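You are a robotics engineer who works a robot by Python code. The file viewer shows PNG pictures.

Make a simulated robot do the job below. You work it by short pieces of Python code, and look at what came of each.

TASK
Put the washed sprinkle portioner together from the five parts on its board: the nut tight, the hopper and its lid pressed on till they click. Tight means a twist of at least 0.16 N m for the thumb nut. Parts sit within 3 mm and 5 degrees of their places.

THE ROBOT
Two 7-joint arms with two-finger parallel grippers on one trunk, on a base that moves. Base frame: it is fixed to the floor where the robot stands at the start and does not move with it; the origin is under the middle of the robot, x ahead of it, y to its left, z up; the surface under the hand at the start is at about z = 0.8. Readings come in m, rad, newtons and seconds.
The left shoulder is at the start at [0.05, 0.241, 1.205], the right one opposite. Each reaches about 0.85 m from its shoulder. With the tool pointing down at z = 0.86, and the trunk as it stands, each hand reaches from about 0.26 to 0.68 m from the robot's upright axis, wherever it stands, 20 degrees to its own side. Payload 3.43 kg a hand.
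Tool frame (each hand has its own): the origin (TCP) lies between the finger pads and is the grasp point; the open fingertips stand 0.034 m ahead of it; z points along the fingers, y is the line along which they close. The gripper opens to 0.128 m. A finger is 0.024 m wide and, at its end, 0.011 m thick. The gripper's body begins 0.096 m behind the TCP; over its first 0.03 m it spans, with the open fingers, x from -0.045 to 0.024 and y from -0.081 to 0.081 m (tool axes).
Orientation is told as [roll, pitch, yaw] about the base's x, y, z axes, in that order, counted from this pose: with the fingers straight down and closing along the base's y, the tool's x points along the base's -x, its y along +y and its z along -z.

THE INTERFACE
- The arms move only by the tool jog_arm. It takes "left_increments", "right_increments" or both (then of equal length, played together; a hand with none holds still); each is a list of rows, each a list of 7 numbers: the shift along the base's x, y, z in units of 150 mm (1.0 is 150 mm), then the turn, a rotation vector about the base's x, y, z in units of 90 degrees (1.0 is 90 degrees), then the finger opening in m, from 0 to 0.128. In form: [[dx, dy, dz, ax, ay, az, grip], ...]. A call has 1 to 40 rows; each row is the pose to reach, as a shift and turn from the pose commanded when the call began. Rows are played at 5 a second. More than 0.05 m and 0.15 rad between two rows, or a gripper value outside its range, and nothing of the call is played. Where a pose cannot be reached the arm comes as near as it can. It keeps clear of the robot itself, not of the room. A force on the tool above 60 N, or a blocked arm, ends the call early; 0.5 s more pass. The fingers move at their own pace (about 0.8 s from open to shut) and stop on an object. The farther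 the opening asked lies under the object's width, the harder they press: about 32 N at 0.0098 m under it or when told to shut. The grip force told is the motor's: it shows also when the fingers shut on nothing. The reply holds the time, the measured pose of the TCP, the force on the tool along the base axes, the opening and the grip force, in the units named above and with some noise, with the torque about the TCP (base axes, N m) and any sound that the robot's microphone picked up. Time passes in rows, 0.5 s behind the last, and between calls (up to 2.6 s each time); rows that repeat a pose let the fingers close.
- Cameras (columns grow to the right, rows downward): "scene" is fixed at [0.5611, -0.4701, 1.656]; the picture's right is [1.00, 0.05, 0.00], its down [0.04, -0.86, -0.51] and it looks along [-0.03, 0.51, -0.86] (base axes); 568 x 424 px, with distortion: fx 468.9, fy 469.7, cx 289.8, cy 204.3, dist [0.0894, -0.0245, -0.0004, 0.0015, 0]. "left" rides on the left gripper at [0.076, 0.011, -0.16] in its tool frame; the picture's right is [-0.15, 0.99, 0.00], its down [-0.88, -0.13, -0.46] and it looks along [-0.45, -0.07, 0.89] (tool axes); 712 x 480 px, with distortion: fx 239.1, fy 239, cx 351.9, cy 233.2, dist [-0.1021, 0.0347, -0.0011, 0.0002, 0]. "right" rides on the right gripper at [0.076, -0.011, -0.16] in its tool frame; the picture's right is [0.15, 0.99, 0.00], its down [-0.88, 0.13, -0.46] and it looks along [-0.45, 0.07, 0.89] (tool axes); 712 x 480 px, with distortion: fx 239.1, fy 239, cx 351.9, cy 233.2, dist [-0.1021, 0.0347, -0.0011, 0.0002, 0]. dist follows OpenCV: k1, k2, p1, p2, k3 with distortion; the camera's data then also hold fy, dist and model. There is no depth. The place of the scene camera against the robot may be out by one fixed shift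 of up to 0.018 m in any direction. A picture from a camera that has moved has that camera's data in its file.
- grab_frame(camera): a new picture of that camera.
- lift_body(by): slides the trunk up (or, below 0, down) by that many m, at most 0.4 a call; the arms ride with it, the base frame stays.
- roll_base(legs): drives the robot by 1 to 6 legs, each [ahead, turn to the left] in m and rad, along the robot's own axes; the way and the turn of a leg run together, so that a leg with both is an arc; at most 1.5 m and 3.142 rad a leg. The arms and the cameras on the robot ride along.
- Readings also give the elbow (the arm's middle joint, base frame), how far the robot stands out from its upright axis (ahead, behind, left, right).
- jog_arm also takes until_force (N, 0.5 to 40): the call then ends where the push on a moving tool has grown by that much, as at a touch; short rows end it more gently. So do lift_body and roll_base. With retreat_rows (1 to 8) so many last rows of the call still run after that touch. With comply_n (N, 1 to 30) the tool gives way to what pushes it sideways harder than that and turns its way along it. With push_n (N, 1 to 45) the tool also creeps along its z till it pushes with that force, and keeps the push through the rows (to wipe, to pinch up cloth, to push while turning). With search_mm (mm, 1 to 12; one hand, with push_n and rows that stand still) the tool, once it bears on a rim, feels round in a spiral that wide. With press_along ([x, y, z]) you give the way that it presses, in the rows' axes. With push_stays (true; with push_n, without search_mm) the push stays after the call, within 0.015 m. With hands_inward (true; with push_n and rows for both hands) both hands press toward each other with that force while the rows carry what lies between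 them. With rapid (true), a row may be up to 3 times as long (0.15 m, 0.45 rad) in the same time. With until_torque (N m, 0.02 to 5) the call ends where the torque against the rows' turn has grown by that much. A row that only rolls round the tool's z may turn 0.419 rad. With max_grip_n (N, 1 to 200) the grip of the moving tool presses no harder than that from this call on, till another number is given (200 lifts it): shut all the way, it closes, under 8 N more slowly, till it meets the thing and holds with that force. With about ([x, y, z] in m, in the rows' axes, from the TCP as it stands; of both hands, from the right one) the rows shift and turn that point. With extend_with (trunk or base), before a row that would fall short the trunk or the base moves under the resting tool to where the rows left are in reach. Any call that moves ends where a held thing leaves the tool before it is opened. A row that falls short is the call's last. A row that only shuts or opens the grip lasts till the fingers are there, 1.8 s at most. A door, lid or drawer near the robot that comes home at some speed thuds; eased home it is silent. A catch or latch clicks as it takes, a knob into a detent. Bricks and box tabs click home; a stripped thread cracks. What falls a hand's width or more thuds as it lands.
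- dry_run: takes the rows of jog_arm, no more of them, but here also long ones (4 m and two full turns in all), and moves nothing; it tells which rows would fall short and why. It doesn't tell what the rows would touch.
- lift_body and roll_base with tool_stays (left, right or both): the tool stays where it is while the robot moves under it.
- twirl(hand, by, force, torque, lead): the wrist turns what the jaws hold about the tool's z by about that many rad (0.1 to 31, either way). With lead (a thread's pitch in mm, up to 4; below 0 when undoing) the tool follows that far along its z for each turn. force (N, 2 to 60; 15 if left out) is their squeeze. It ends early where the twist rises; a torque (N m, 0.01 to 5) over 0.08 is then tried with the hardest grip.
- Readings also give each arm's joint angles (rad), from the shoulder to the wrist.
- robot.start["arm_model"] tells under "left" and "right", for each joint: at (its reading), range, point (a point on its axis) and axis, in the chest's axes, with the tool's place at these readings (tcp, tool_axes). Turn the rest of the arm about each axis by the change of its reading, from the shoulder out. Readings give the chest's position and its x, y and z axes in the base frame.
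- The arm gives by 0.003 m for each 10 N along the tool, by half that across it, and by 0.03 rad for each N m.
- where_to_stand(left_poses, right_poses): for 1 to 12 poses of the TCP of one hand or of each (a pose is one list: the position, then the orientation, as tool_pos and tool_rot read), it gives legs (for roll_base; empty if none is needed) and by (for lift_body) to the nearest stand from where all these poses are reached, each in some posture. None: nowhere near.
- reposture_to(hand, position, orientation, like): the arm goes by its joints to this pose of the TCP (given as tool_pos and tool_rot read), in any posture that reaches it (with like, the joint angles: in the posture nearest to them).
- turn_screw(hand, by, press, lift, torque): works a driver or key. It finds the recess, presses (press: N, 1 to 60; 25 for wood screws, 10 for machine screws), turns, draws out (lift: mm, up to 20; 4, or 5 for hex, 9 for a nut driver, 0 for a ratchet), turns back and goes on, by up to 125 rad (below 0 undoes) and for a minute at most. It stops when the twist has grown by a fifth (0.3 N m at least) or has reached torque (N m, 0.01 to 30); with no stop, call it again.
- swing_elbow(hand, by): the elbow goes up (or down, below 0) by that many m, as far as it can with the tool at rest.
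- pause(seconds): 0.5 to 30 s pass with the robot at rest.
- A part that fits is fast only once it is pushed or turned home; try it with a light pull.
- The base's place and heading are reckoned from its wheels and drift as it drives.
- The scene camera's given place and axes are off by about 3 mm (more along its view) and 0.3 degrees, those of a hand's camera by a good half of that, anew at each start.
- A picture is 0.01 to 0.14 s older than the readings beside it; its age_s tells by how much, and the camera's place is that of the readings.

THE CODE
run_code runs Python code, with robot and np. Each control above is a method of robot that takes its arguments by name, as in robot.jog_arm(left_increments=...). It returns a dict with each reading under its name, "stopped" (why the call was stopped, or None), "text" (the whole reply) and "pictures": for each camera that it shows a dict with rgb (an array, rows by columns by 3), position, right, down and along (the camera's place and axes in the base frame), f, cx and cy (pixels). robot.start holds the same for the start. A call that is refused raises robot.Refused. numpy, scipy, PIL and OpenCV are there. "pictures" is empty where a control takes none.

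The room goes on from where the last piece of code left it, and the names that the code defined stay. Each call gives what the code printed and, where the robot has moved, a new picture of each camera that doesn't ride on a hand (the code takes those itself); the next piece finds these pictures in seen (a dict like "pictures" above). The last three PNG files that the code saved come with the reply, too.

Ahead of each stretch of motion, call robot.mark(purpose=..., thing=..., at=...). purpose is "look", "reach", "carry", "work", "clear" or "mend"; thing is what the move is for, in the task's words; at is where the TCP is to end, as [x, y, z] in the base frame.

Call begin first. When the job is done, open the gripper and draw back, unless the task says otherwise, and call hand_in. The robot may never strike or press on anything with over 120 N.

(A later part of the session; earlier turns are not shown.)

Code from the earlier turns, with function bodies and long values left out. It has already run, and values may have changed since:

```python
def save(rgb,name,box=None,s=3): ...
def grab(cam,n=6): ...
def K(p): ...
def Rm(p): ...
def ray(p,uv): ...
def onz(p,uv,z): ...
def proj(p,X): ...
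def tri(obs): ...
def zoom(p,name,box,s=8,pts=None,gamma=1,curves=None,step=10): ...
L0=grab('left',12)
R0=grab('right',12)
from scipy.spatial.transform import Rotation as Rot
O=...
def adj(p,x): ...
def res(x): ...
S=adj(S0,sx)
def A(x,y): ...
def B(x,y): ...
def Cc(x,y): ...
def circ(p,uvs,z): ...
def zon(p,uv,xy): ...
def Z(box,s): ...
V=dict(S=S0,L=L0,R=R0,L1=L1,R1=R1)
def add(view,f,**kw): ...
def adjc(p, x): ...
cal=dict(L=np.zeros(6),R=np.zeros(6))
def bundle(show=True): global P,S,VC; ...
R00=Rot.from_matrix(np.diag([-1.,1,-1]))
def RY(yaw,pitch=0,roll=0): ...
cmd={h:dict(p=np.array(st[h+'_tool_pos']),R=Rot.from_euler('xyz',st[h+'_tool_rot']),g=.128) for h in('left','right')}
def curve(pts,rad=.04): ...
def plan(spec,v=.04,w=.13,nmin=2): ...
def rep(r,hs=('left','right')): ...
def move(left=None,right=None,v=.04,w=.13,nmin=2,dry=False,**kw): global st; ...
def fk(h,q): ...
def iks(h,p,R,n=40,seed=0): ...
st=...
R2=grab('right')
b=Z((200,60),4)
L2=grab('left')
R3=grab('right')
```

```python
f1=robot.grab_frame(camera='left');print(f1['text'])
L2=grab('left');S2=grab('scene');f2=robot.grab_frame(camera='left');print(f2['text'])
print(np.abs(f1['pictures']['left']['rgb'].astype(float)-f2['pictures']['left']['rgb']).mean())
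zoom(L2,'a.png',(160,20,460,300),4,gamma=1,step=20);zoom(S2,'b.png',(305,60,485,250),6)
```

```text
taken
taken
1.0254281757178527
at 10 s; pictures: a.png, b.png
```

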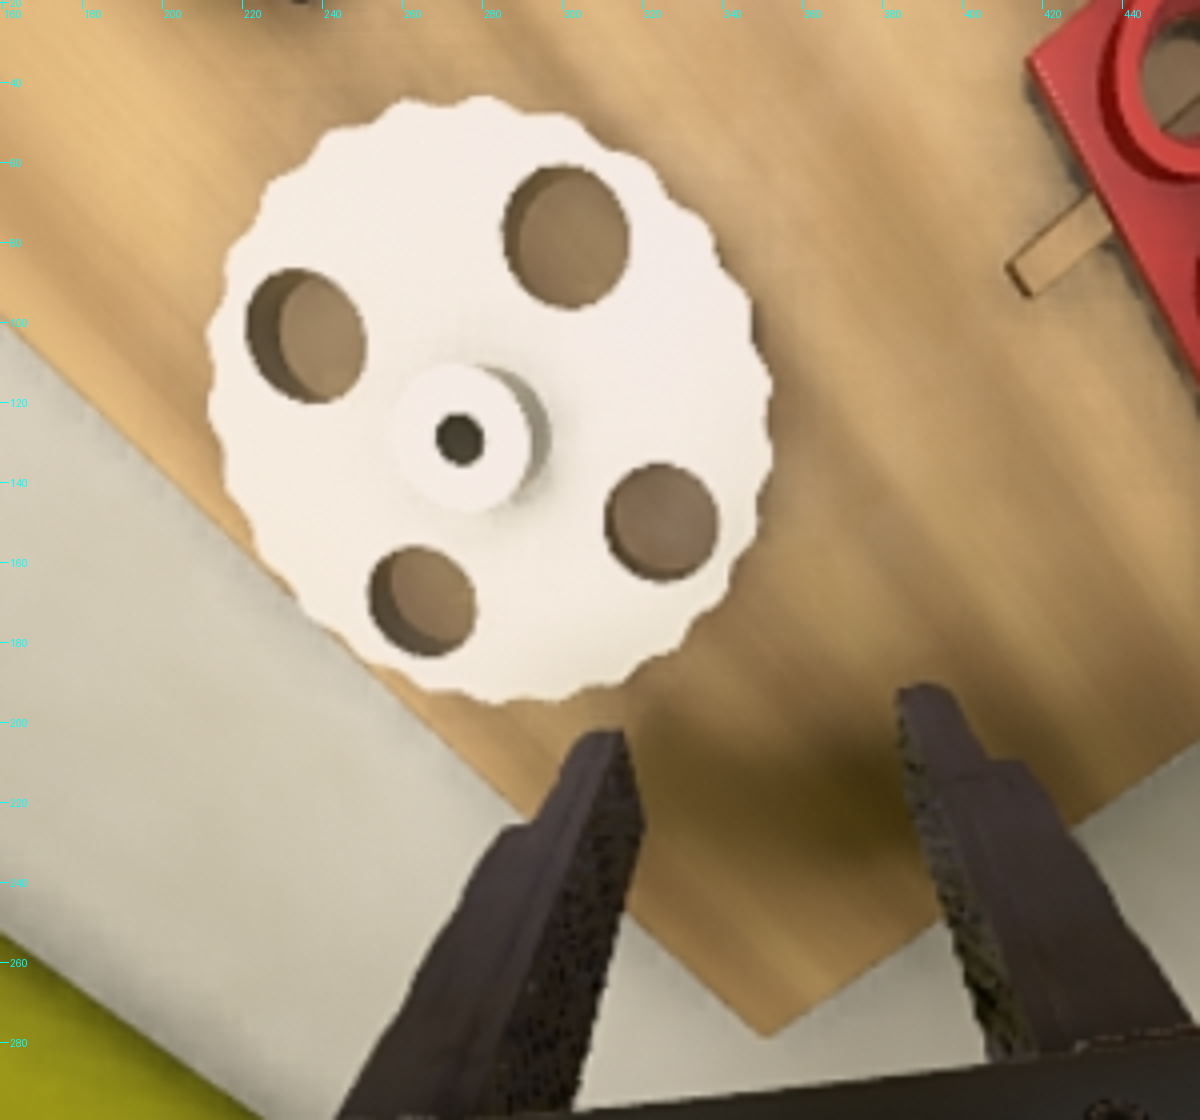

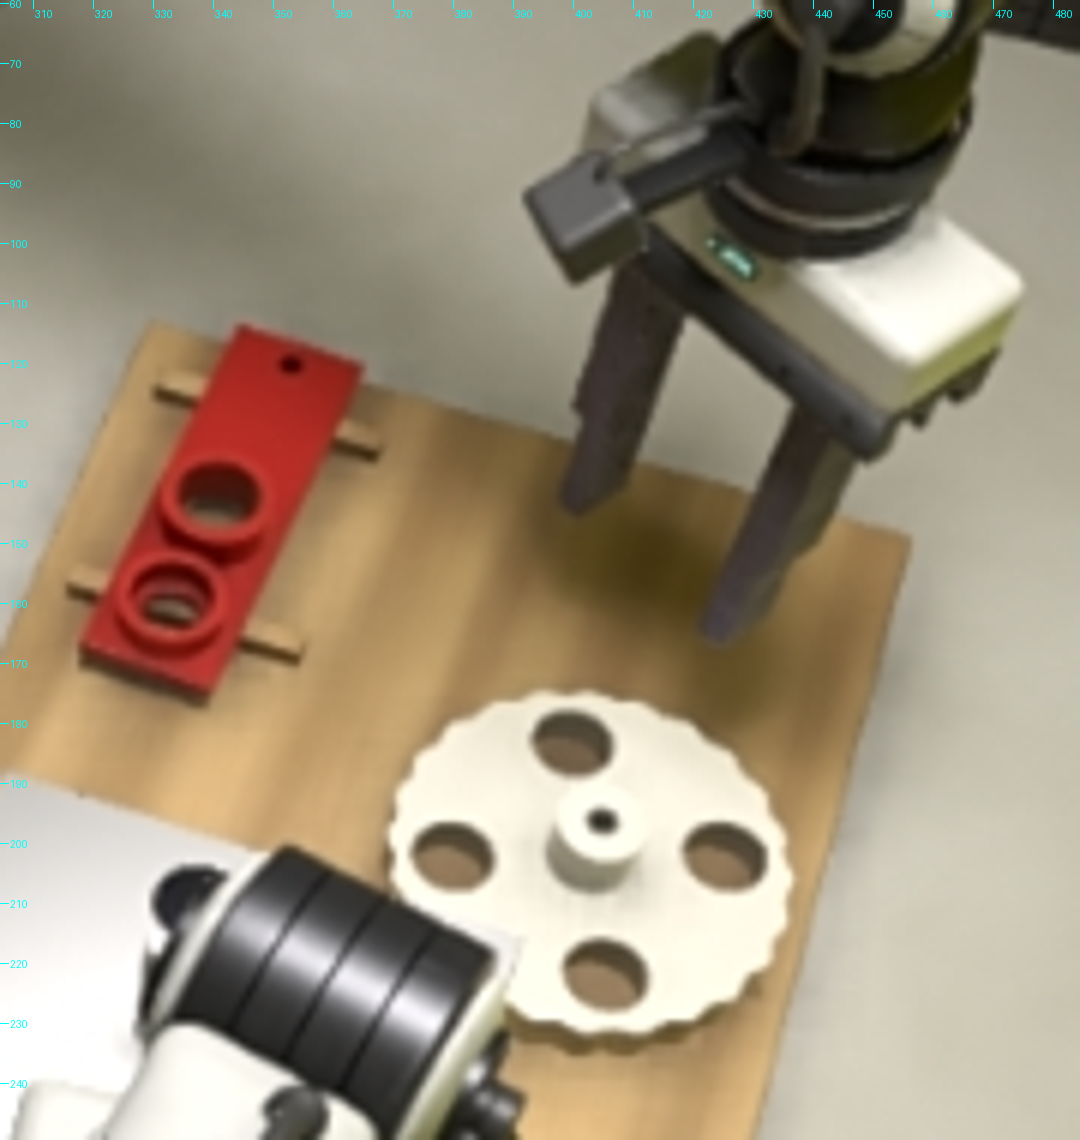

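```python
V['L2']=L2;V['R3']=R3;a=Z((160,20),4);s_=Z((305,60),6);b=Z((200,40),4)
add('L2',a,hub2=(460,439),v1=(566,236),v2=(661,522),v3=(422,601),v4=(306,335),bc_fl=(768,1039),b3=(1030,62))
add('S',s_,hub2=(602,821),v1=(452,855),v2=(572,742),v3=(725,856),v4=(605,974))
add('R3',b,nut=(605,627),knob=(1077,494),bc_r=(1421,246),pc_fr=(411,906))
bundle()
print('hub bore',circ(VC['L2'],[a(435,438),a(459,413),a(485,440),a(461,465)],P['hub2'][2]))
print('nut',onz(VC['R3'],b(605,627),P['nut'][2]),circ(VC['R3'],[b(584,627),b(605,606),b(626,627),b(605,648)],P['nut'][2]))
```

```text
[[ 0.0012  0.0016 -0.0004 -0.0023  0.0025  0.0009]
 [ 0.0008 -0.0011  0.0008 -0.004   0.0018 -0.0031]
 [-0.0007 -0.0005  0.0001 -0.      0.      0.0055]
 [-0.0005  0.0052  0.0037 -0.0003 -0.0024  0.0097]] 125.90294311505937
bc_r [ 0.4298 -0.2762  0.8067] 0.6
bc_l [0.61   0.2979 0.8065] 0.4
knob [ 0.5234 -0.2238  0.8427] 0.7
nut [ 0.6313 -0.1883  0.8235] 0.7
phole [ 0.6235 -0.034   0.919 ] 0.4
axb [ 0.6094 -0.0786  0.9207] 0.5
axt [ 0.6092 -0.0778  0.9707] 0.5
pc_r [ 0.5194 -0.1232  0.9179] 0.6
pc_l [0.5619 0.0115 0.9173] 0.9
sh [0.6641 0.2619 0.8251] 0.3
mr [0.6353 0.1848 0.8411] 0.1
er [0.6192 0.1411 0.8372] 0.4
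wh [0.7357 0.1345 0.8274] 0.3
tc_r [ 0.314  -0.2988  0.798 ] 0.7
tc_l [0.5794 0.5991 0.7923] 0.1
bc_fl [0.8961 0.2065 0.8071] 0.2
pc_fr [ 0.6764 -0.1726  0.9215] 14.7
hub [0.7815 0.1364 0.8511] 0.0
w2 [0.7792 0.1826 0.8285] 0.1
w3 [0.8276 0.1385 0.8282] 0.1
w4 [0.7837 0.0904 0.8285] 0.0
postb [ 0.6876 -0.1032  0.9203] 0.5
b1 [0.6434 0.2825 0.8239] 0.4
b2 [0.6919 0.2649 0.8242] 0.2
b3 [0.6343 0.1112 0.8226] 0.7
b4 [0.5875 0.1284 0.8228] 0.2
pc_fl [ 0.7208 -0.0374  0.9154] 0.0
hub2 [0.7634 0.0459 0.8519] 0.2
v1 [0.7169 0.0432 0.8295] 0.0
v2 [0.7601 0.0917 0.83  ] 0.0
v3 [0.809  0.0485 0.8294] 0.1
v4 [ 0.7655 -0.0002  0.8295] 0.2
hub bore (array([0.7635, 0.0459]), np.float64(0.0109))
nut [ 0.632  -0.1885  0.8235] (array([ 0.632 , -0.1885]), np.float64(0.011))
at 10 s; pictures: none, as the robot has not moved
```

```python
del O['pc_fr']['R3']
bundle(False)
for k in('nut','hub2','v1','axb','axt','postb','knob','bc_r','pc_fr','mr'):print(k,P[k],{v:np.round(proj(VC[v],P[k])-uv,1).tolist() for v,uv in O[k].items()})
print(onz(VC['R3'],b(411,906),.919),onz(VC['R3'],b(760,985),.919))
# finger tips in the tool frame as seen by the cameras
def toolcam(h,c=True):
    sg=1 if h=='L' else -1;p=dict(L0 if h=='L' else R0)
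    s0=robot.start;hh='left' if h=='L' else 'right'
    Rt=(Rot.from_euler('xyz',s0[hh+'_tool_rot'])*R00).inv()
    for k in('right','down','along'):p[k]=Rt.apply(p[k])
    p['position']=Rt.apply(p['position']-np.array(s0[hh+'_tool_pos']));return p
for h in'LR':
    p=toolcam(h);print(h,p['position'],p['right'],p['down'],p['along'])
for p,hh in((L2,'left'),(R3,'right')):
    Rt=(Rot.from_euler('xyz',st[hh+'_tool_rot'])*R00).inv();print(Rt.apply(p['position']-np.array(st[hh+'_tool_pos'])),Rt.apply(Rm(p)).ravel())
```

```text
[[ 0.0016  0.0017 -0.     -0.0017  0.0018 -0.0002]
 [ 0.0019  0.0003  0.0011 -0.0017  0.0003 -0.0045]
 [-0.0003 -0.0005  0.0001 -0.      0.      0.0053]
 [ 0.0007  0.0063  0.0029 -0.0009 -0.0012  0.0096]] 33.97322693057314
nut [ 0.6307 -0.1882  0.826 ] {'S': [0.2, 0.0], 'R': [0.1, 0.0], 'R1': [0.0, 0.1], 'R2': [-0.0, 0.1], 'R3': [0.2, -0.1]}
hub2 [0.7634 0.046  0.8516] {'L2': [0.0, -0.1], 'S': [0.2, -0.0]}
v1 [0.7169 0.0433 0.8293] {'L2': [-0.0, 0.0], 'S': [-0.0, -0.0]}
axb [ 0.6096 -0.0784  0.9209] {'S': [0.1, -0.2], 'R': [-0.2, -0.1], 'L1': [0.0, 0.0], 'R1': [-0.3, -0.4], 'R2': [-0.1, 0.3]}
axt [ 0.6092 -0.0778  0.9712] {'S': [0.1, 0.4], 'R': [0.3, 0.1], 'R2': [0.1, 0.1]}
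postb [ 0.6876 -0.1029  0.9205] {'L1': [0.0, 0.3], 'R1': [-0.0, -0.4], 'S': [0.1, -0.6], 'R2': [0.0, -0.4]}
knob [ 0.5234 -0.2233  0.8441] {'S': [0.2, -0.1], 'L': [-0.2, -0.1], 'R': [-0.2, 0.1], 'L1': [0.3, -0.0], 'R1': [0.1, 0.1], 'R2': [0.1, -0.5], 'R3': [0.1, 0.2]}
bc_r [ 0.4302 -0.2756  0.8078] {'S': [-0.2, 0.3], 'L': [-0.2, 0.0], 'R': [0.0, 0.1], 'L1': [0.0, -0.4], 'R1': [-0.3, 0.5], 'R2': [0.1, 0.2], 'R3': [-0.1, 0.1]}
pc_fr [ 0.678  -0.1731  0.9197] {'L1': [0.0, 0.1], 'R1': [-0.0, -0.0], 'S': [-0.1, -0.0], 'R2': [-0.0, -0.0]}
mr [0.6354 0.1848 0.8408] {'S': [-0.1, -0.0], 'L': [0.1, -0.1], 'L1': [-0.1, 0.1], 'R1': [-0.1, 0.0]}
[ 0.6655 -0.1682  0.919 ] [ 0.6026 -0.1487  0.919 ]
L [ 0.0759  0.0111 -0.1594] [-0.1475  0.9891 -0.0004] [-0.8813 -0.1316 -0.4539] [-0.4491 -0.0666  0.891 ]
R [ 0.0758 -0.0115 -0.1594] [ 0.1476  0.9891 -0.0002] [-0.8791  0.1311 -0.4584] [-0.4533  0.0679  0.8887]
[ 0.0747  0.0113 -0.1594] [-0.1488  0.9889 -0.0007 -0.8816 -0.1329 -0.4529 -0.448  -0.0668  0.8915]
[ 0.0778 -0.0116 -0.1588] [ 0.1473  0.9891  0.0017 -0.8801  0.1318 -0.4562 -0.4514  0.0657  0.8899]
at 10 s; pictures: none, as the robot has not moved
```

```python
def grip(h,g,n=1,**kw):
    global st
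    st=robot.jog_arm(**{h+'_increments':[[0,0,0,0,0,0,g]]*n},**kw);cmd[h]['g']=g;rep(st,[h])
robot.mark(purpose='reach',thing='thumb nut',at=[.6303,-.1884,.847])
move(right=dict(p=[.6303,-.1884,.847]),v=.015)
if not st['stopped'] and np.linalg.norm(st['right_contact_force'])<3:
    R4=grab('right',3)
    grip('right',.02)
R5=grab('right',4)
zoom(R4,'a.png',(300,170,410,270),10,gamma=.7);zoom(R5,'b.png',(300,170,410,270),10,gamma=.7)
```

```text
t 11.1 stopped None
right [0.6306, -0.1881, 0.8468] [ 0.1  0.2 79.8] F [-0.4, -0.3, -0.2] T [-0.03, 0.03, -0.02] g 0.0522 0.1 q [1.456, 0.714, -1.805, 1.749, 1.424, -1.288, -0.326]
   right joints allow a turn about the tool's z of: [3.316, -2.618]
   chest position: [0.1815, -0.0011, 1.203]
t 11.9 stopped None
right [0.6307, -0.188, 0.8468] [ 0.   0.2 79.8] F [0.5, 0.1, 0.0] T [0.04, -0.01, 0.0] g 0.0336 31.8 q [1.456, 0.714, -1.805, 1.749, 1.424, -1.288, -0.326]
   left_mean force: [0.22, -0.01, 0.15]
   right_mean force: [0.19, -0.11, 0.24]
   right joints allow a turn about the tool's z of: [3.316, -2.618]
   chest position: [0.1815, -0.001, 1.203]
at 12 s; pictures: scene, a.png, b.png
```

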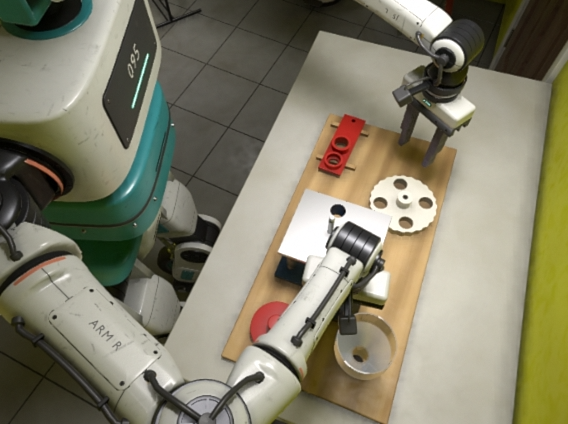

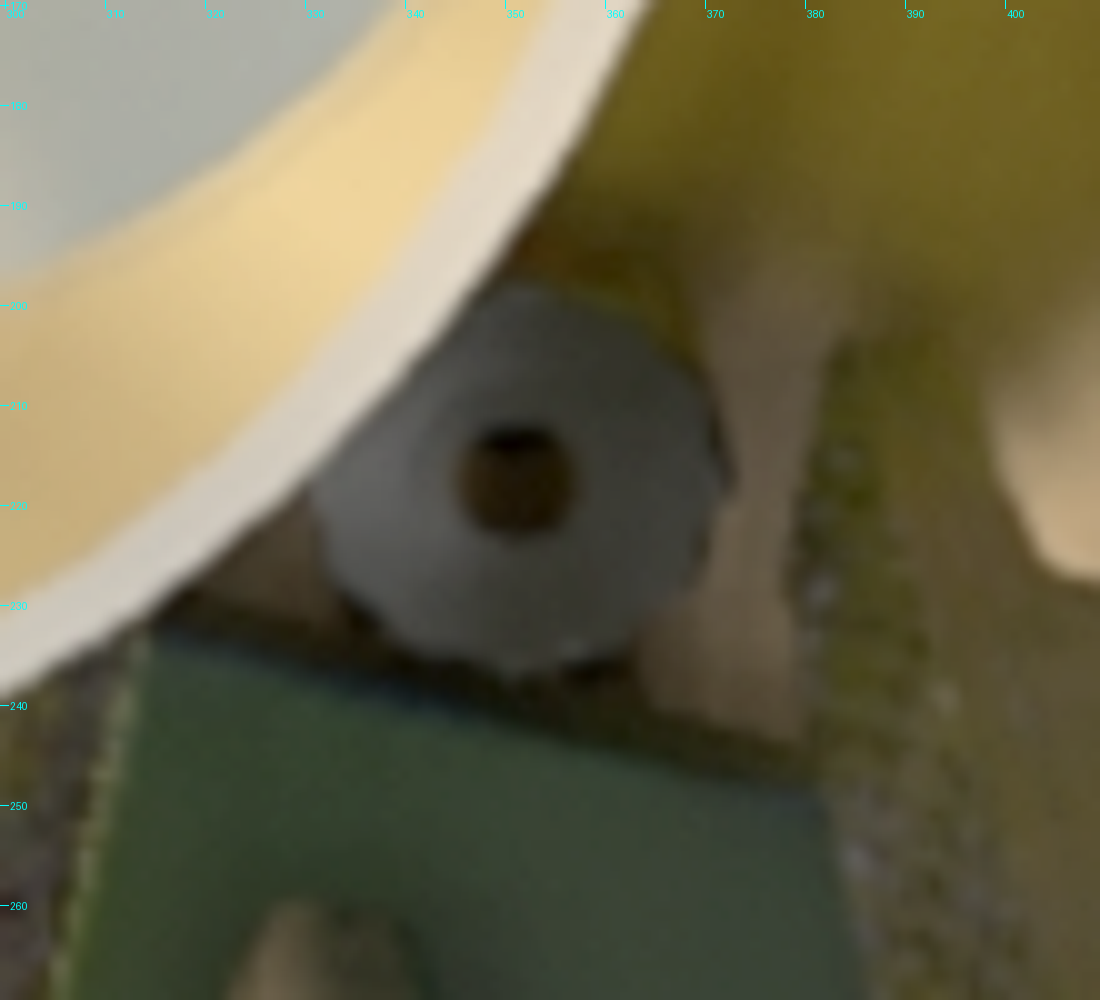

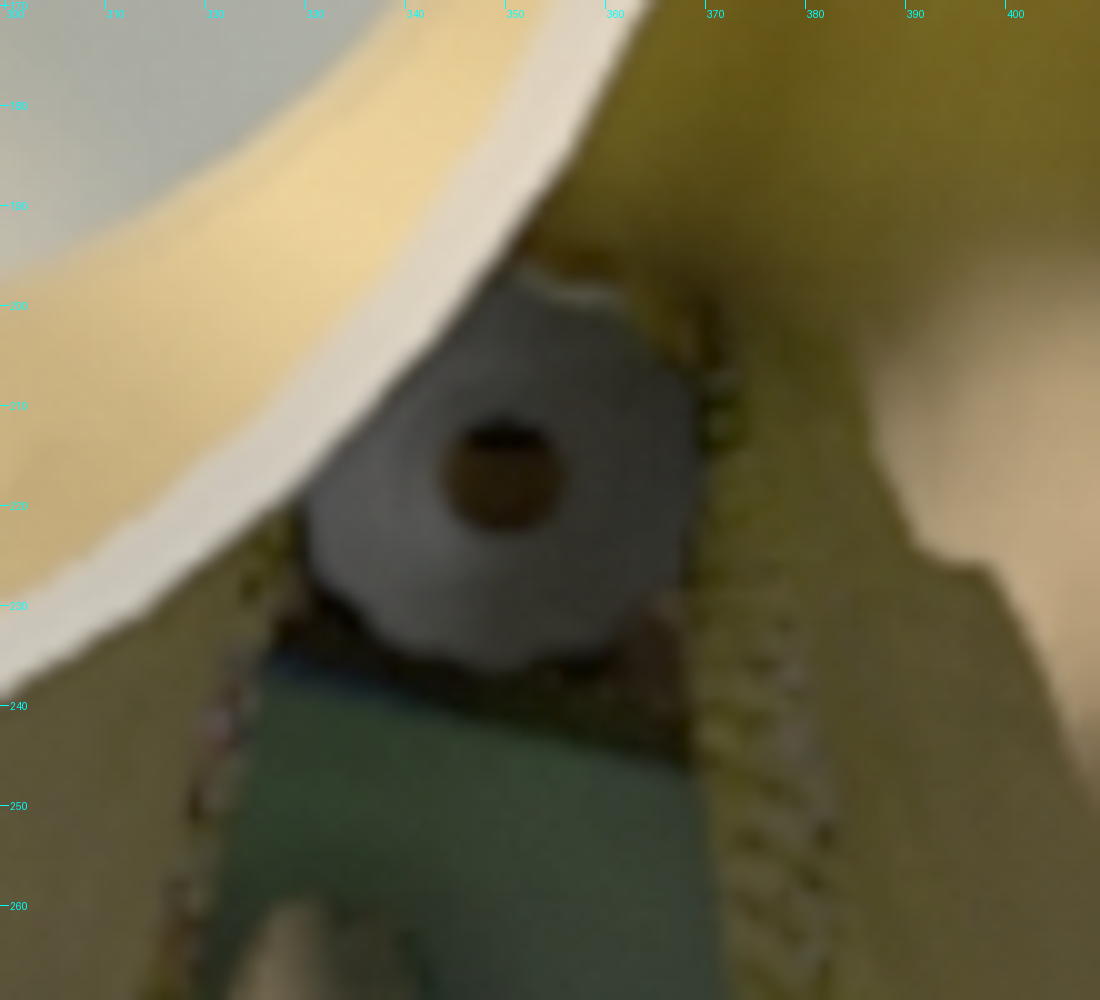

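```python
V['R4']=R4;O['nut']['R4']=(351.3,217.7)
robot.mark(purpose='carry',thing='thumb nut',at=[.48,-.29,1.02])
move(right=dict(p=[.48,-.29,1.02],via=[[.6303,-.1884,1.01]],rad=.05))
L3=grab('left',3);R6=grab('right',5)
print('wheel still?',np.abs(L3['rgb'][30:200,200:360].astype(float)-L2['rgb'][30:200,200:360]).mean())
if np.abs(L3['rgb'][30:200,200:360].astype(float)-L2['rgb'][30:200,200:360]).mean()<8:
    robot.mark(purpose='reach',thing='portioning wheel',at=[.7632,.0462,.868])
    move(dict(p=[.7632,.0462,.868],via=[[.7632,.0462,.912]],rad=.02),v=.025)
L4=grab('left',4)
zoom(L4,'a.png',(260,120,450,300),6,gamma=1.2,step=20);zoom(R6,'b.png',(120,60,480,320),4,gamma=.8,step=20)
```

```text
t 14.5 stopped None
right [0.48, -0.2901, 1.0214] [ 0.   0.2 79.8] F [-0.4, -1.0, 0.3] T [-0.01, -0.08, -0.01] g 0.0336 31.8 q [1.773, 1.349, -1.567, 2.398, 1.747, -1.676, -0.335]
   right joints allow a turn about the tool's z of: [3.316, -2.618]
   chest position: [0.1798, -0.0015, 1.2051]
wheel still? 4.1503676470588236
t 16.3 stopped None
left [0.7637, 0.0457, 0.8662] [ 0.2 -0.2 40. ] F [0.5, -0.6, -0.6] T [0.01, -0.02, 0.0] g 0.0562 0.0 q [1.464, 0.037, -1.777, 0.798, -1.504, 1.351, -1.677]
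   left joints allow a turn about the tool's z of: [1.222, -4.712]
   chest position: [0.18, -0.0014, 1.2051]
at 16 s; pictures: scene, a.png, b.png
```

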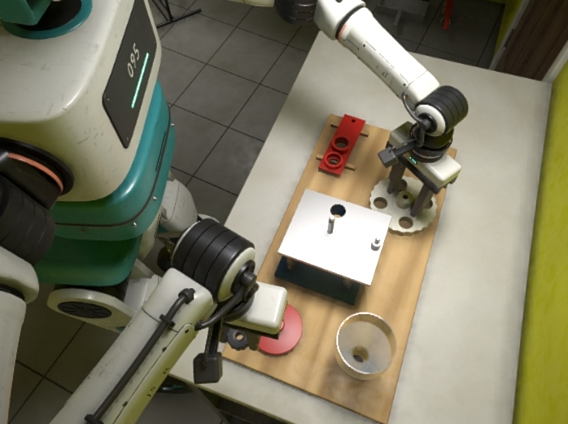

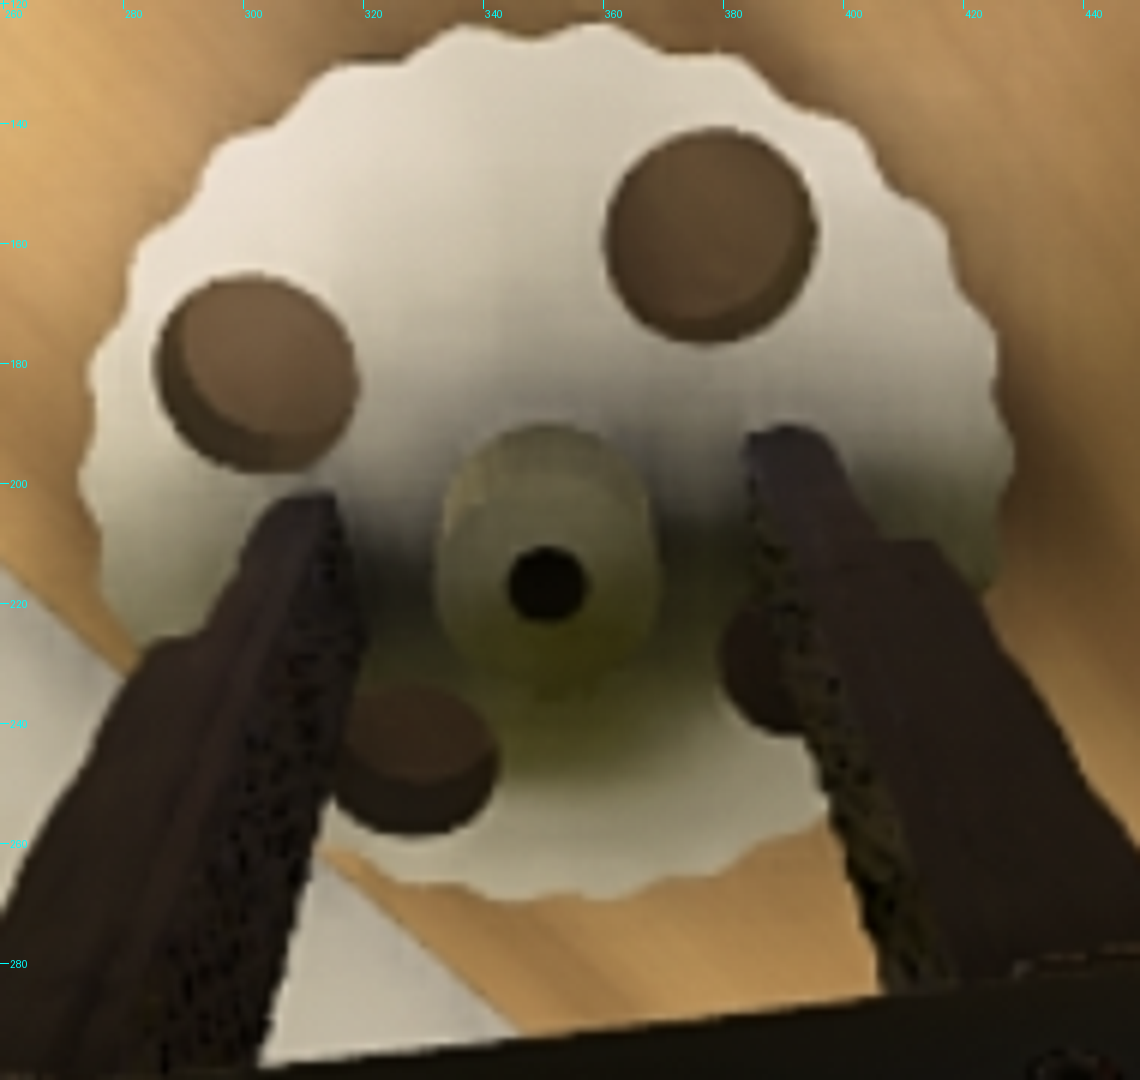

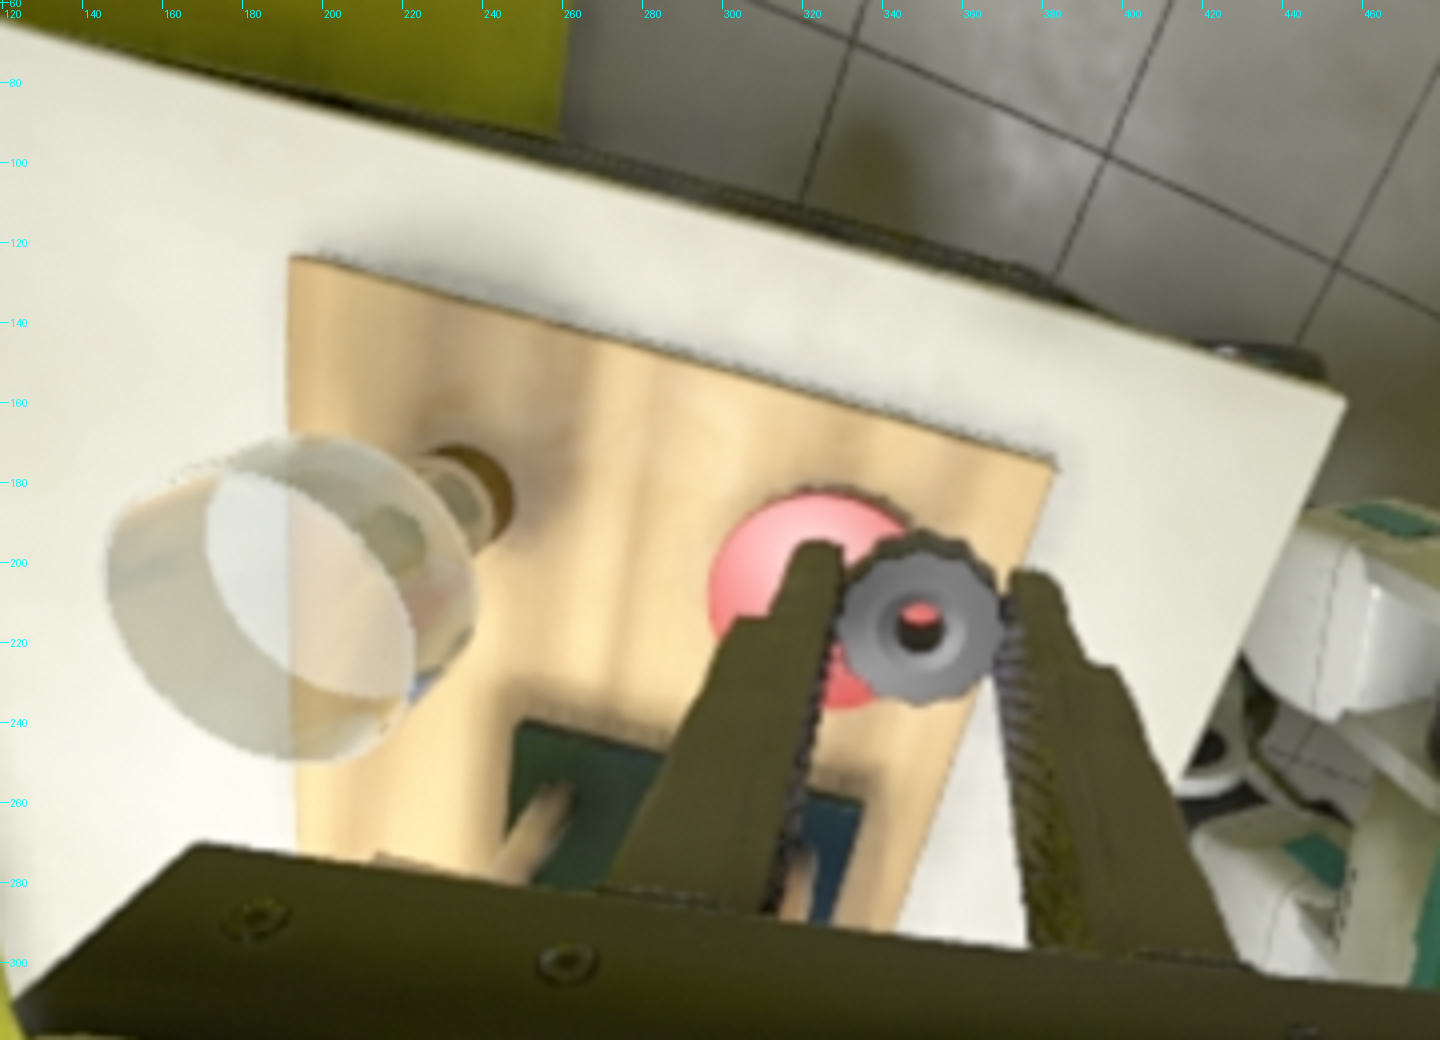

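```python
V['L4']=L4;a=Z((260,120),6);add('L4',a,hub2=(546,584),v1=(712,237),v4=(256,373))
V['R6']=R6;b=Z((120,60),4);add('R6',b,bc_r=(1059,464),tc_r=(1348,400))
grip('left',.015)
L5=grab('left',3)
robot.mark(purpose='carry',thing='portioning wheel',at=[.6094,-.078,.98])
move(dict(p=[.690,-.018,1.05],R=RY(30),via=[[.7632,.0462,1.03]],rad=.07,rs=(.3,1)))
L6=grab('left',5)
zoom(L5,'a.png',(260,120,450,300),6,gamma=1,step=20);zoom(L6,'b.png',(240,20,480,290),5,gamma=1,step=20)
```

```text
t 17.7 stopped None
left [0.7636, 0.0457, 0.8667] [ 0.2 -0.2 40. ] F [-0.2, 0.4, 1.3] T [-0.18, 0.04, -0.03] g 0.0295 31.4 q [1.466, 0.037, -1.775, 0.799, -1.504, 1.351, -1.677]
   left_mean force: [-0.16, -0.3, -0.01]
   right_mean force: [0.04, 0.14, -0.22]
   left joints allow a turn about the tool's z of: [1.222, -4.712]
   chest position: [0.18, -0.0014, 1.2051]
t 19.8 stopped None
left [0.6917, -0.0161, 1.0487] [ 0.3  0.  30.3] F [0.0, -0.6, -2.1] T [-0.01, 0.02, 0.01] g 0.0295 31.8 q [1.789, 0.051, -1.649, 1.141, -1.346, 1.607, -1.531]
   left joints allow a turn about the tool's z of: [1.396, -4.887]
   chest position: [0.1801, -0.0014, 1.2056]
at 20 s; pictures: scene, a.png, b.png
```

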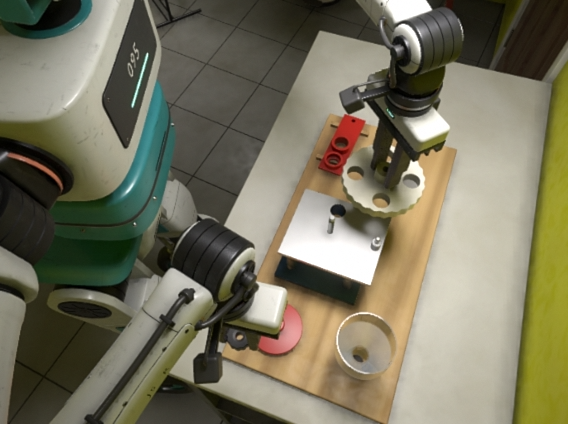

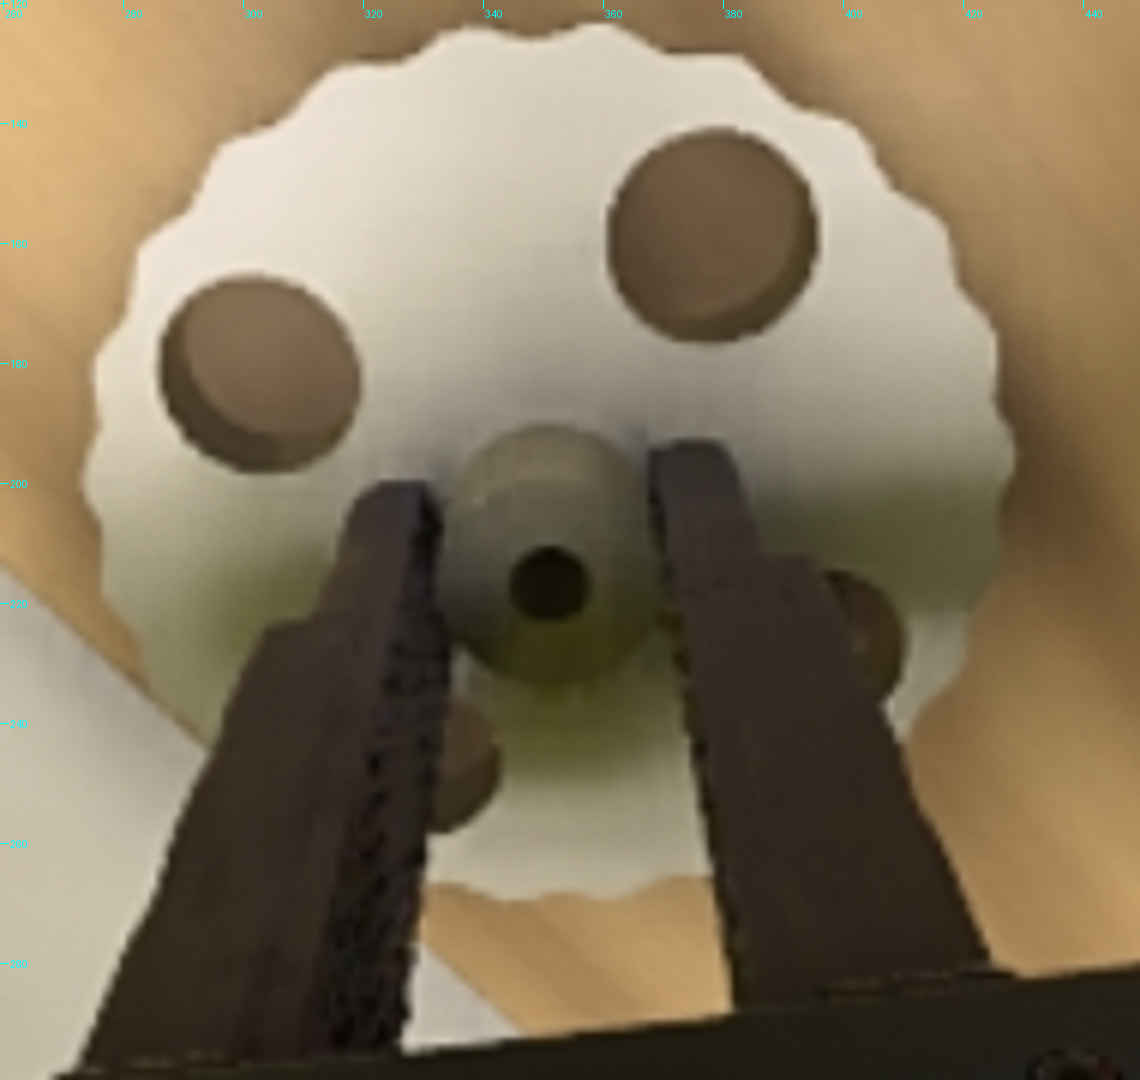

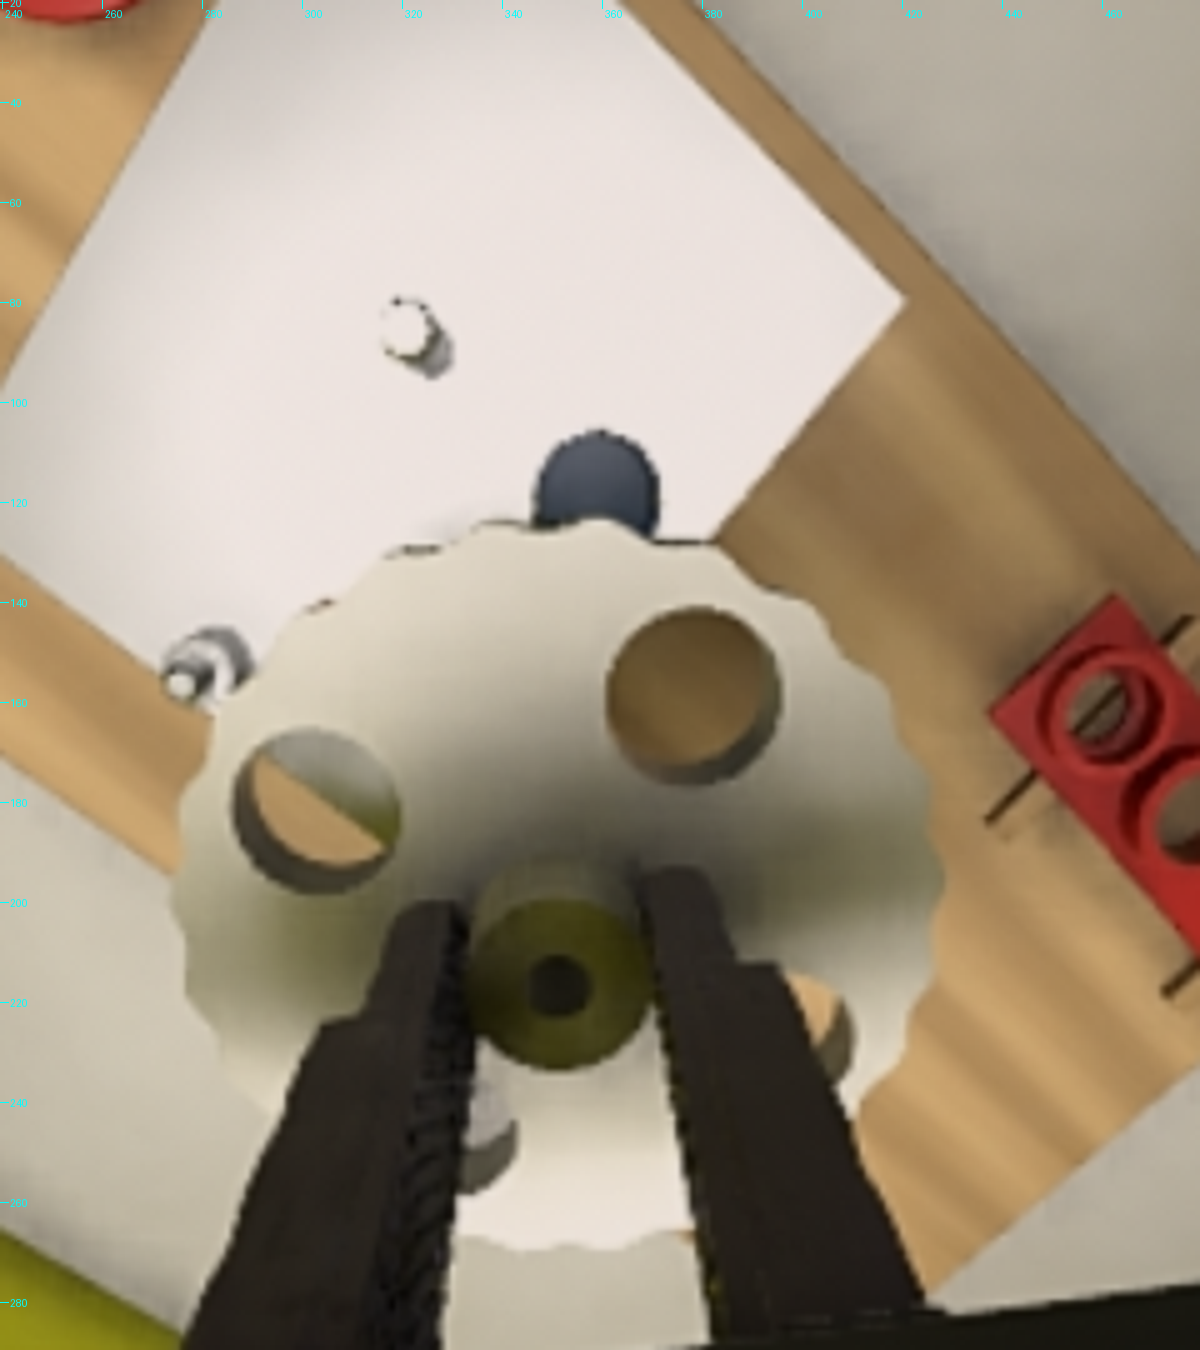

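```python
L6=grab('left',6);S3=grab('scene',6)
zoom(L6,'a.png',(262,70,342,170),12,gamma=1.8)
zoom(S3,'b.png',(315,140,435,260),9,gamma=1.8)
print(L6['position'])
```

```text
[ 0.6194 -0.0463  1.2079]
at 20 s; pictures: a.png, b.png
```

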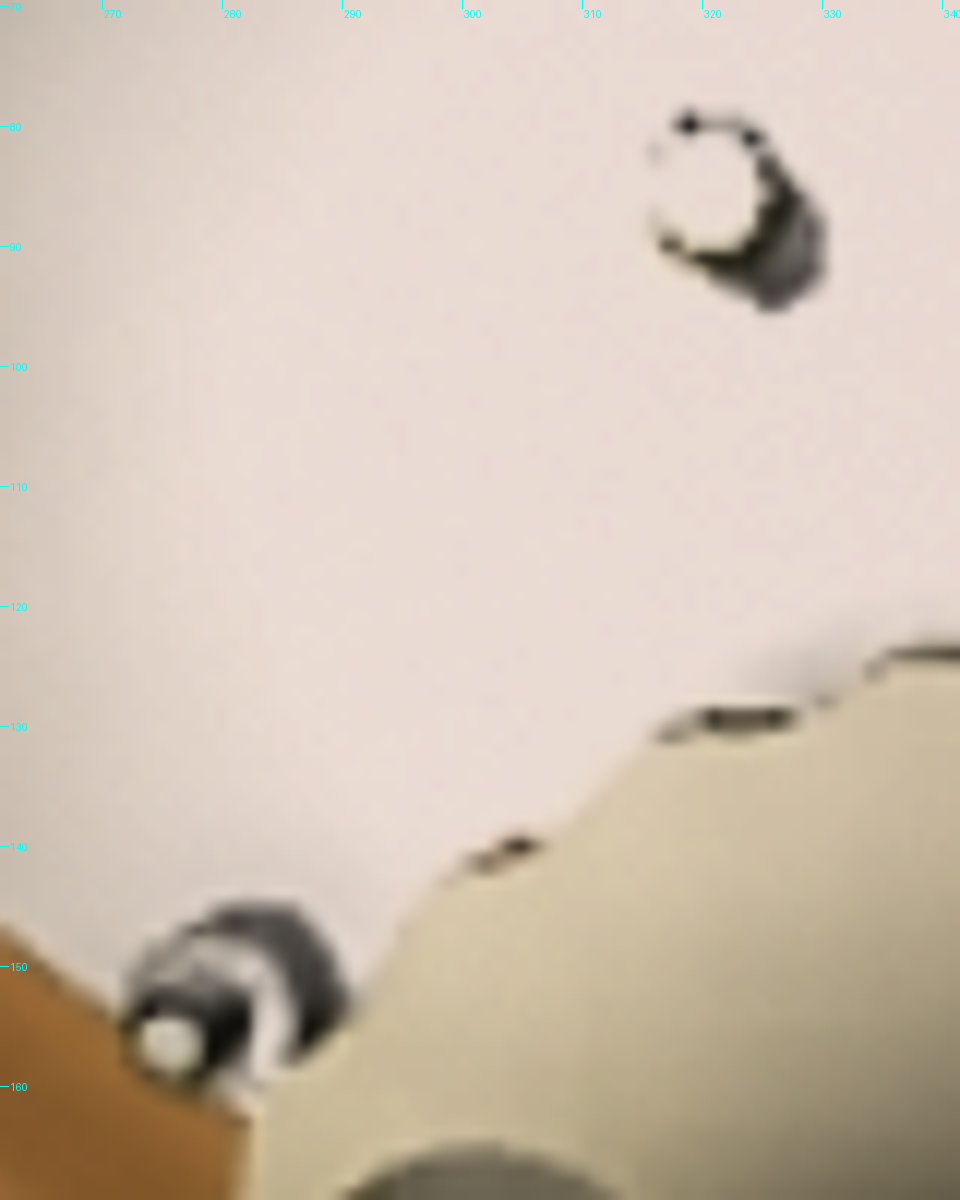

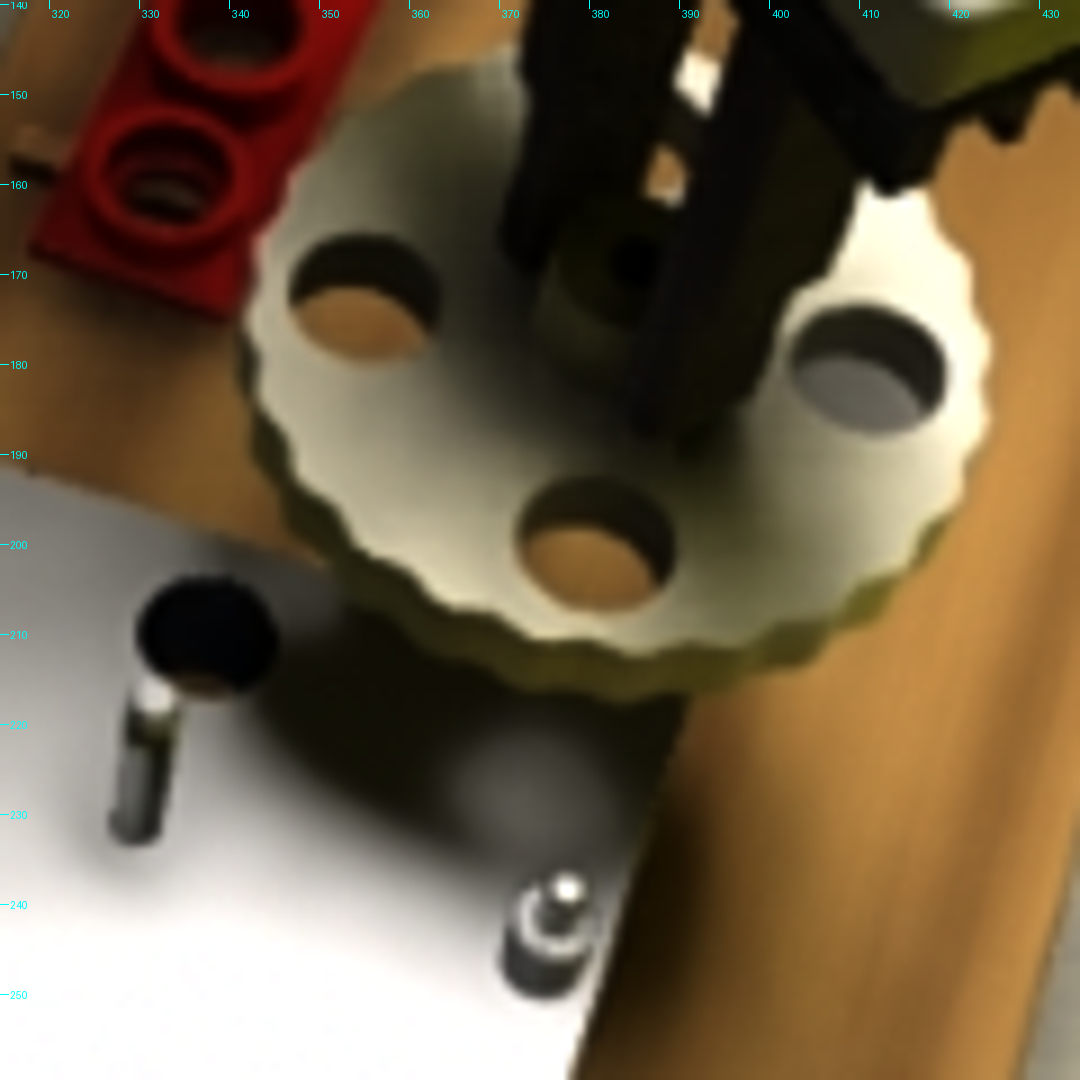

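```python
V['L6']=L6;a=Z((262,70),12);a2=Z((240,20),5);s_=Z((315,140),9)
add('L6',a,axt=(703,190),axb=(773,250),pin=(172,1042),psh=(210,1022))
add('L6',a2,pc_l=(906,298),b3=(988,713),b4=(1114,594),h3=(557,986),x1=(693,696),x4=(317,810))
add('S',s_,axt=(154,694),pin=(567,888),psh=(557,921),h3=(637,262),x1=(365,298),x4=(596,545))
bundle(False)
for k in('hub2','v1','v4','h3','x1','x4','axb','axt','pin','psh','postb','pc_l','b3','b4','mr','sh','nut'):print(k,P[k],{v:np.round(proj(VC[v],P[k])-uv,1).tolist() for v,uv in O[k].items()})
x3=onz(S,s_(868,369),(P['x1'][2]+P['x4'][2])/2);print(x3,(x3+P['x1'])/2,np.degrees(np.arctan2(*(x3-P['x1'])[1::-1])))
CAM=dict(L=np.array([.076,.0113,-.1595]),R=np.array([.076,-.0113,-.1595]))
def toolpose(p,h):
    sg=1 if h=='L' else -1
    Rc=Rm(dict(right=[-.1475*sg,.9891,0],down=[-.8803,-.1313*sg,-.456],along=[-.451,-.0673*sg,.89]))
    Rt=Rm(p).T@Rc
    return p['position']-Rt@CAM[h],(Rot.from_matrix(Rt)*R00.inv()).as_euler('xyz',degrees=True)
for v in('L1','L2','L4','L6'):print(v,toolpose(V[v],'L'))
```

```text
[[ 0.0012  0.0007 -0.0001 -0.0031  0.0009  0.0007]
 [ 0.0023 -0.0004  0.0004 -0.0021 -0.0011 -0.0035]
 [-0.0004  0.0002  0.0002 -0.     -0.      0.0045]
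 [ 0.0004  0.0069  0.0045 -0.0021 -0.0002  0.0084]] 49.62250204985992
hub2 [0.763  0.0455 0.8519] {'L2': [0.0, -0.1], 'S': [0.2, 0.0], 'L4': [0.0, 0.0]}
v1 [0.7167 0.0429 0.8298] {'L2': [-0.0, 0.1], 'S': [0.1, -0.0], 'L4': [0.0, -0.1]}
v4 [ 0.7651 -0.0004  0.8296] {'L2': [-0.0, 0.1], 'S': [-0.1, -0.0], 'L4': [0.0, -0.0]}
h3 [ 0.69   -0.017   1.0327] {'L6': [0.0, -0.1], 'S': [0.3, -0.1]}
x1 [ 0.6436 -0.0116  1.0093] {'L6': [-0.0, 0.1], 'S': [-0.2, -0.0]}
x4 [ 0.6843 -0.063   1.0094] {'L6': [-0.0, 0.1], 'S': [-0.1, 0.0]}
axb [ 0.609  -0.078   0.9207] {'S': [0.1, -0.3], 'R': [-0.0, -0.2], 'L1': [0.4, 0.1], 'R1': [-0.2, -0.4], 'R2': [-0.0, 0.4], 'L6': [-0.4, -0.1]}
axt [ 0.6089 -0.0779  0.9714] {'S': [0.1, 0.5], 'R': [0.2, 0.2], 'R2': [-0.0, 0.1], 'L6': [0.1, -0.1]}
pin [ 0.6872 -0.1027  0.9522] {'L6': [0.0, -0.0], 'S': [0.1, -0.0]}
psh [ 0.6877 -0.1029  0.9387] {'L6': [0.0, -0.1], 'S': [0.2, -0.0]}
postb [ 0.6871 -0.1032  0.9207] {'L1': [0.1, 0.5], 'R1': [-0.1, -0.4], 'S': [0.1, -0.5], 'R2': [0.1, -0.3]}
pc_l [0.5611 0.0115 0.9181] {'S': [-0.4, -0.1], 'L': [0.1, 0.5], 'L1': [-0.2, -0.0], 'R1': [0.1, -1.1], 'L6': [-0.1, 0.4]}
b3 [0.6343 0.1107 0.8224] {'L1': [0.2, -0.4], 'R1': [-0.2, 0.8], 'S': [0.3, 0.4], 'L2': [-0.0, -0.1], 'L6': [0.2, 0.0]}
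b4 [0.587  0.1281 0.8235] {'L1': [-0.1, -0.2], 'R1': [0.2, -0.0], 'S': [0.1, -0.0], 'L6': [-0.2, 0.1]}
mr [0.635  0.1844 0.8412] {'S': [-0.2, -0.0], 'L': [0.1, -0.0], 'L1': [-0.0, 0.1], 'R1': [-0.1, 0.0]}
sh [0.6639 0.2613 0.8251] {'S': [0.1, -0.0], 'L': [0.0, 0.1], 'L1': [-0.0, -0.2], 'R1': [-0.0, -0.0]}
nut [ 0.6301 -0.1884  0.8268] {'S': [0.2, -0.1], 'R': [0.1, 0.2], 'R1': [0.0, 0.3], 'R2': [-0.0, 0.2], 'R3': [0.3, 0.1], 'R4': [-0.0, -0.4]}
[ 0.7353 -0.0222  1.0093] [ 0.6895 -0.0169  1.0093] -6.584927119305202
L1 (array([0.5965, 0.1429, 1.1488]), array([-0.0171, -0.0295,  0.2497]))
L2 (array([0.7828, 0.135 , 0.9126]), array([ 0.1268, -0.0992, 40.2071]))
L4 (array([0.7646, 0.046 , 0.8647]), array([ 0.16  , -0.1524, 40.2655]))
L6 (array([ 0.6905, -0.0169,  1.0485]), array([ 0.2845, -0.084 , 30.3115]))
at 20 s; pictures: none, as the robot has not moved
```

```python
move(dict(p=[.6094,-.0792,1.037],R=RY(18.8,0,-.2),via=[[.615,-.075,1.048]],rad=.02),v=.03)
L7=grab('left',5);S4=grab('scene',5);print(toolpose(L7,'L'))
c=adjc(L7,cal['L'])
zoom(L7,'a.png',(220,60,480,300),5,gamma=1,step=20,pts=proj(c,np.array([P[k] for k in('pc_l','pc_r','pin','pc_fr')])))
zoom(S4,'b.png',(270,140,400,270),8,gamma=1,pts=proj(S,np.array([[.609,-.078,z] for z in(.997,1.02)]+[[.609+.046*np.cos(t),-.078+.046*np.sin(t),.9965] for t in np.radians(-17.7+np.arange(4)*90)])))
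```

```text
t 21.2 stopped None
left [0.609, -0.0806, 1.0349] [ 0.1  0.2 18.9] F [0.0, 0.0, -2.2] T [-0.02, -0.02, 0.03] g 0.0295 31.8 q [1.784, -0.037, -1.621, 1.344, -1.347, 1.564, -1.44]
   left joints allow a turn about the tool's z of: [1.571, -4.712]
   chest position: [0.1802, -0.0014, 1.2056]
(array([ 0.6098, -0.0799,  1.0346]), array([ 0.0565,  0.0945, 18.9781]))
at 21 s; pictures: scene, a.png, b.png
```

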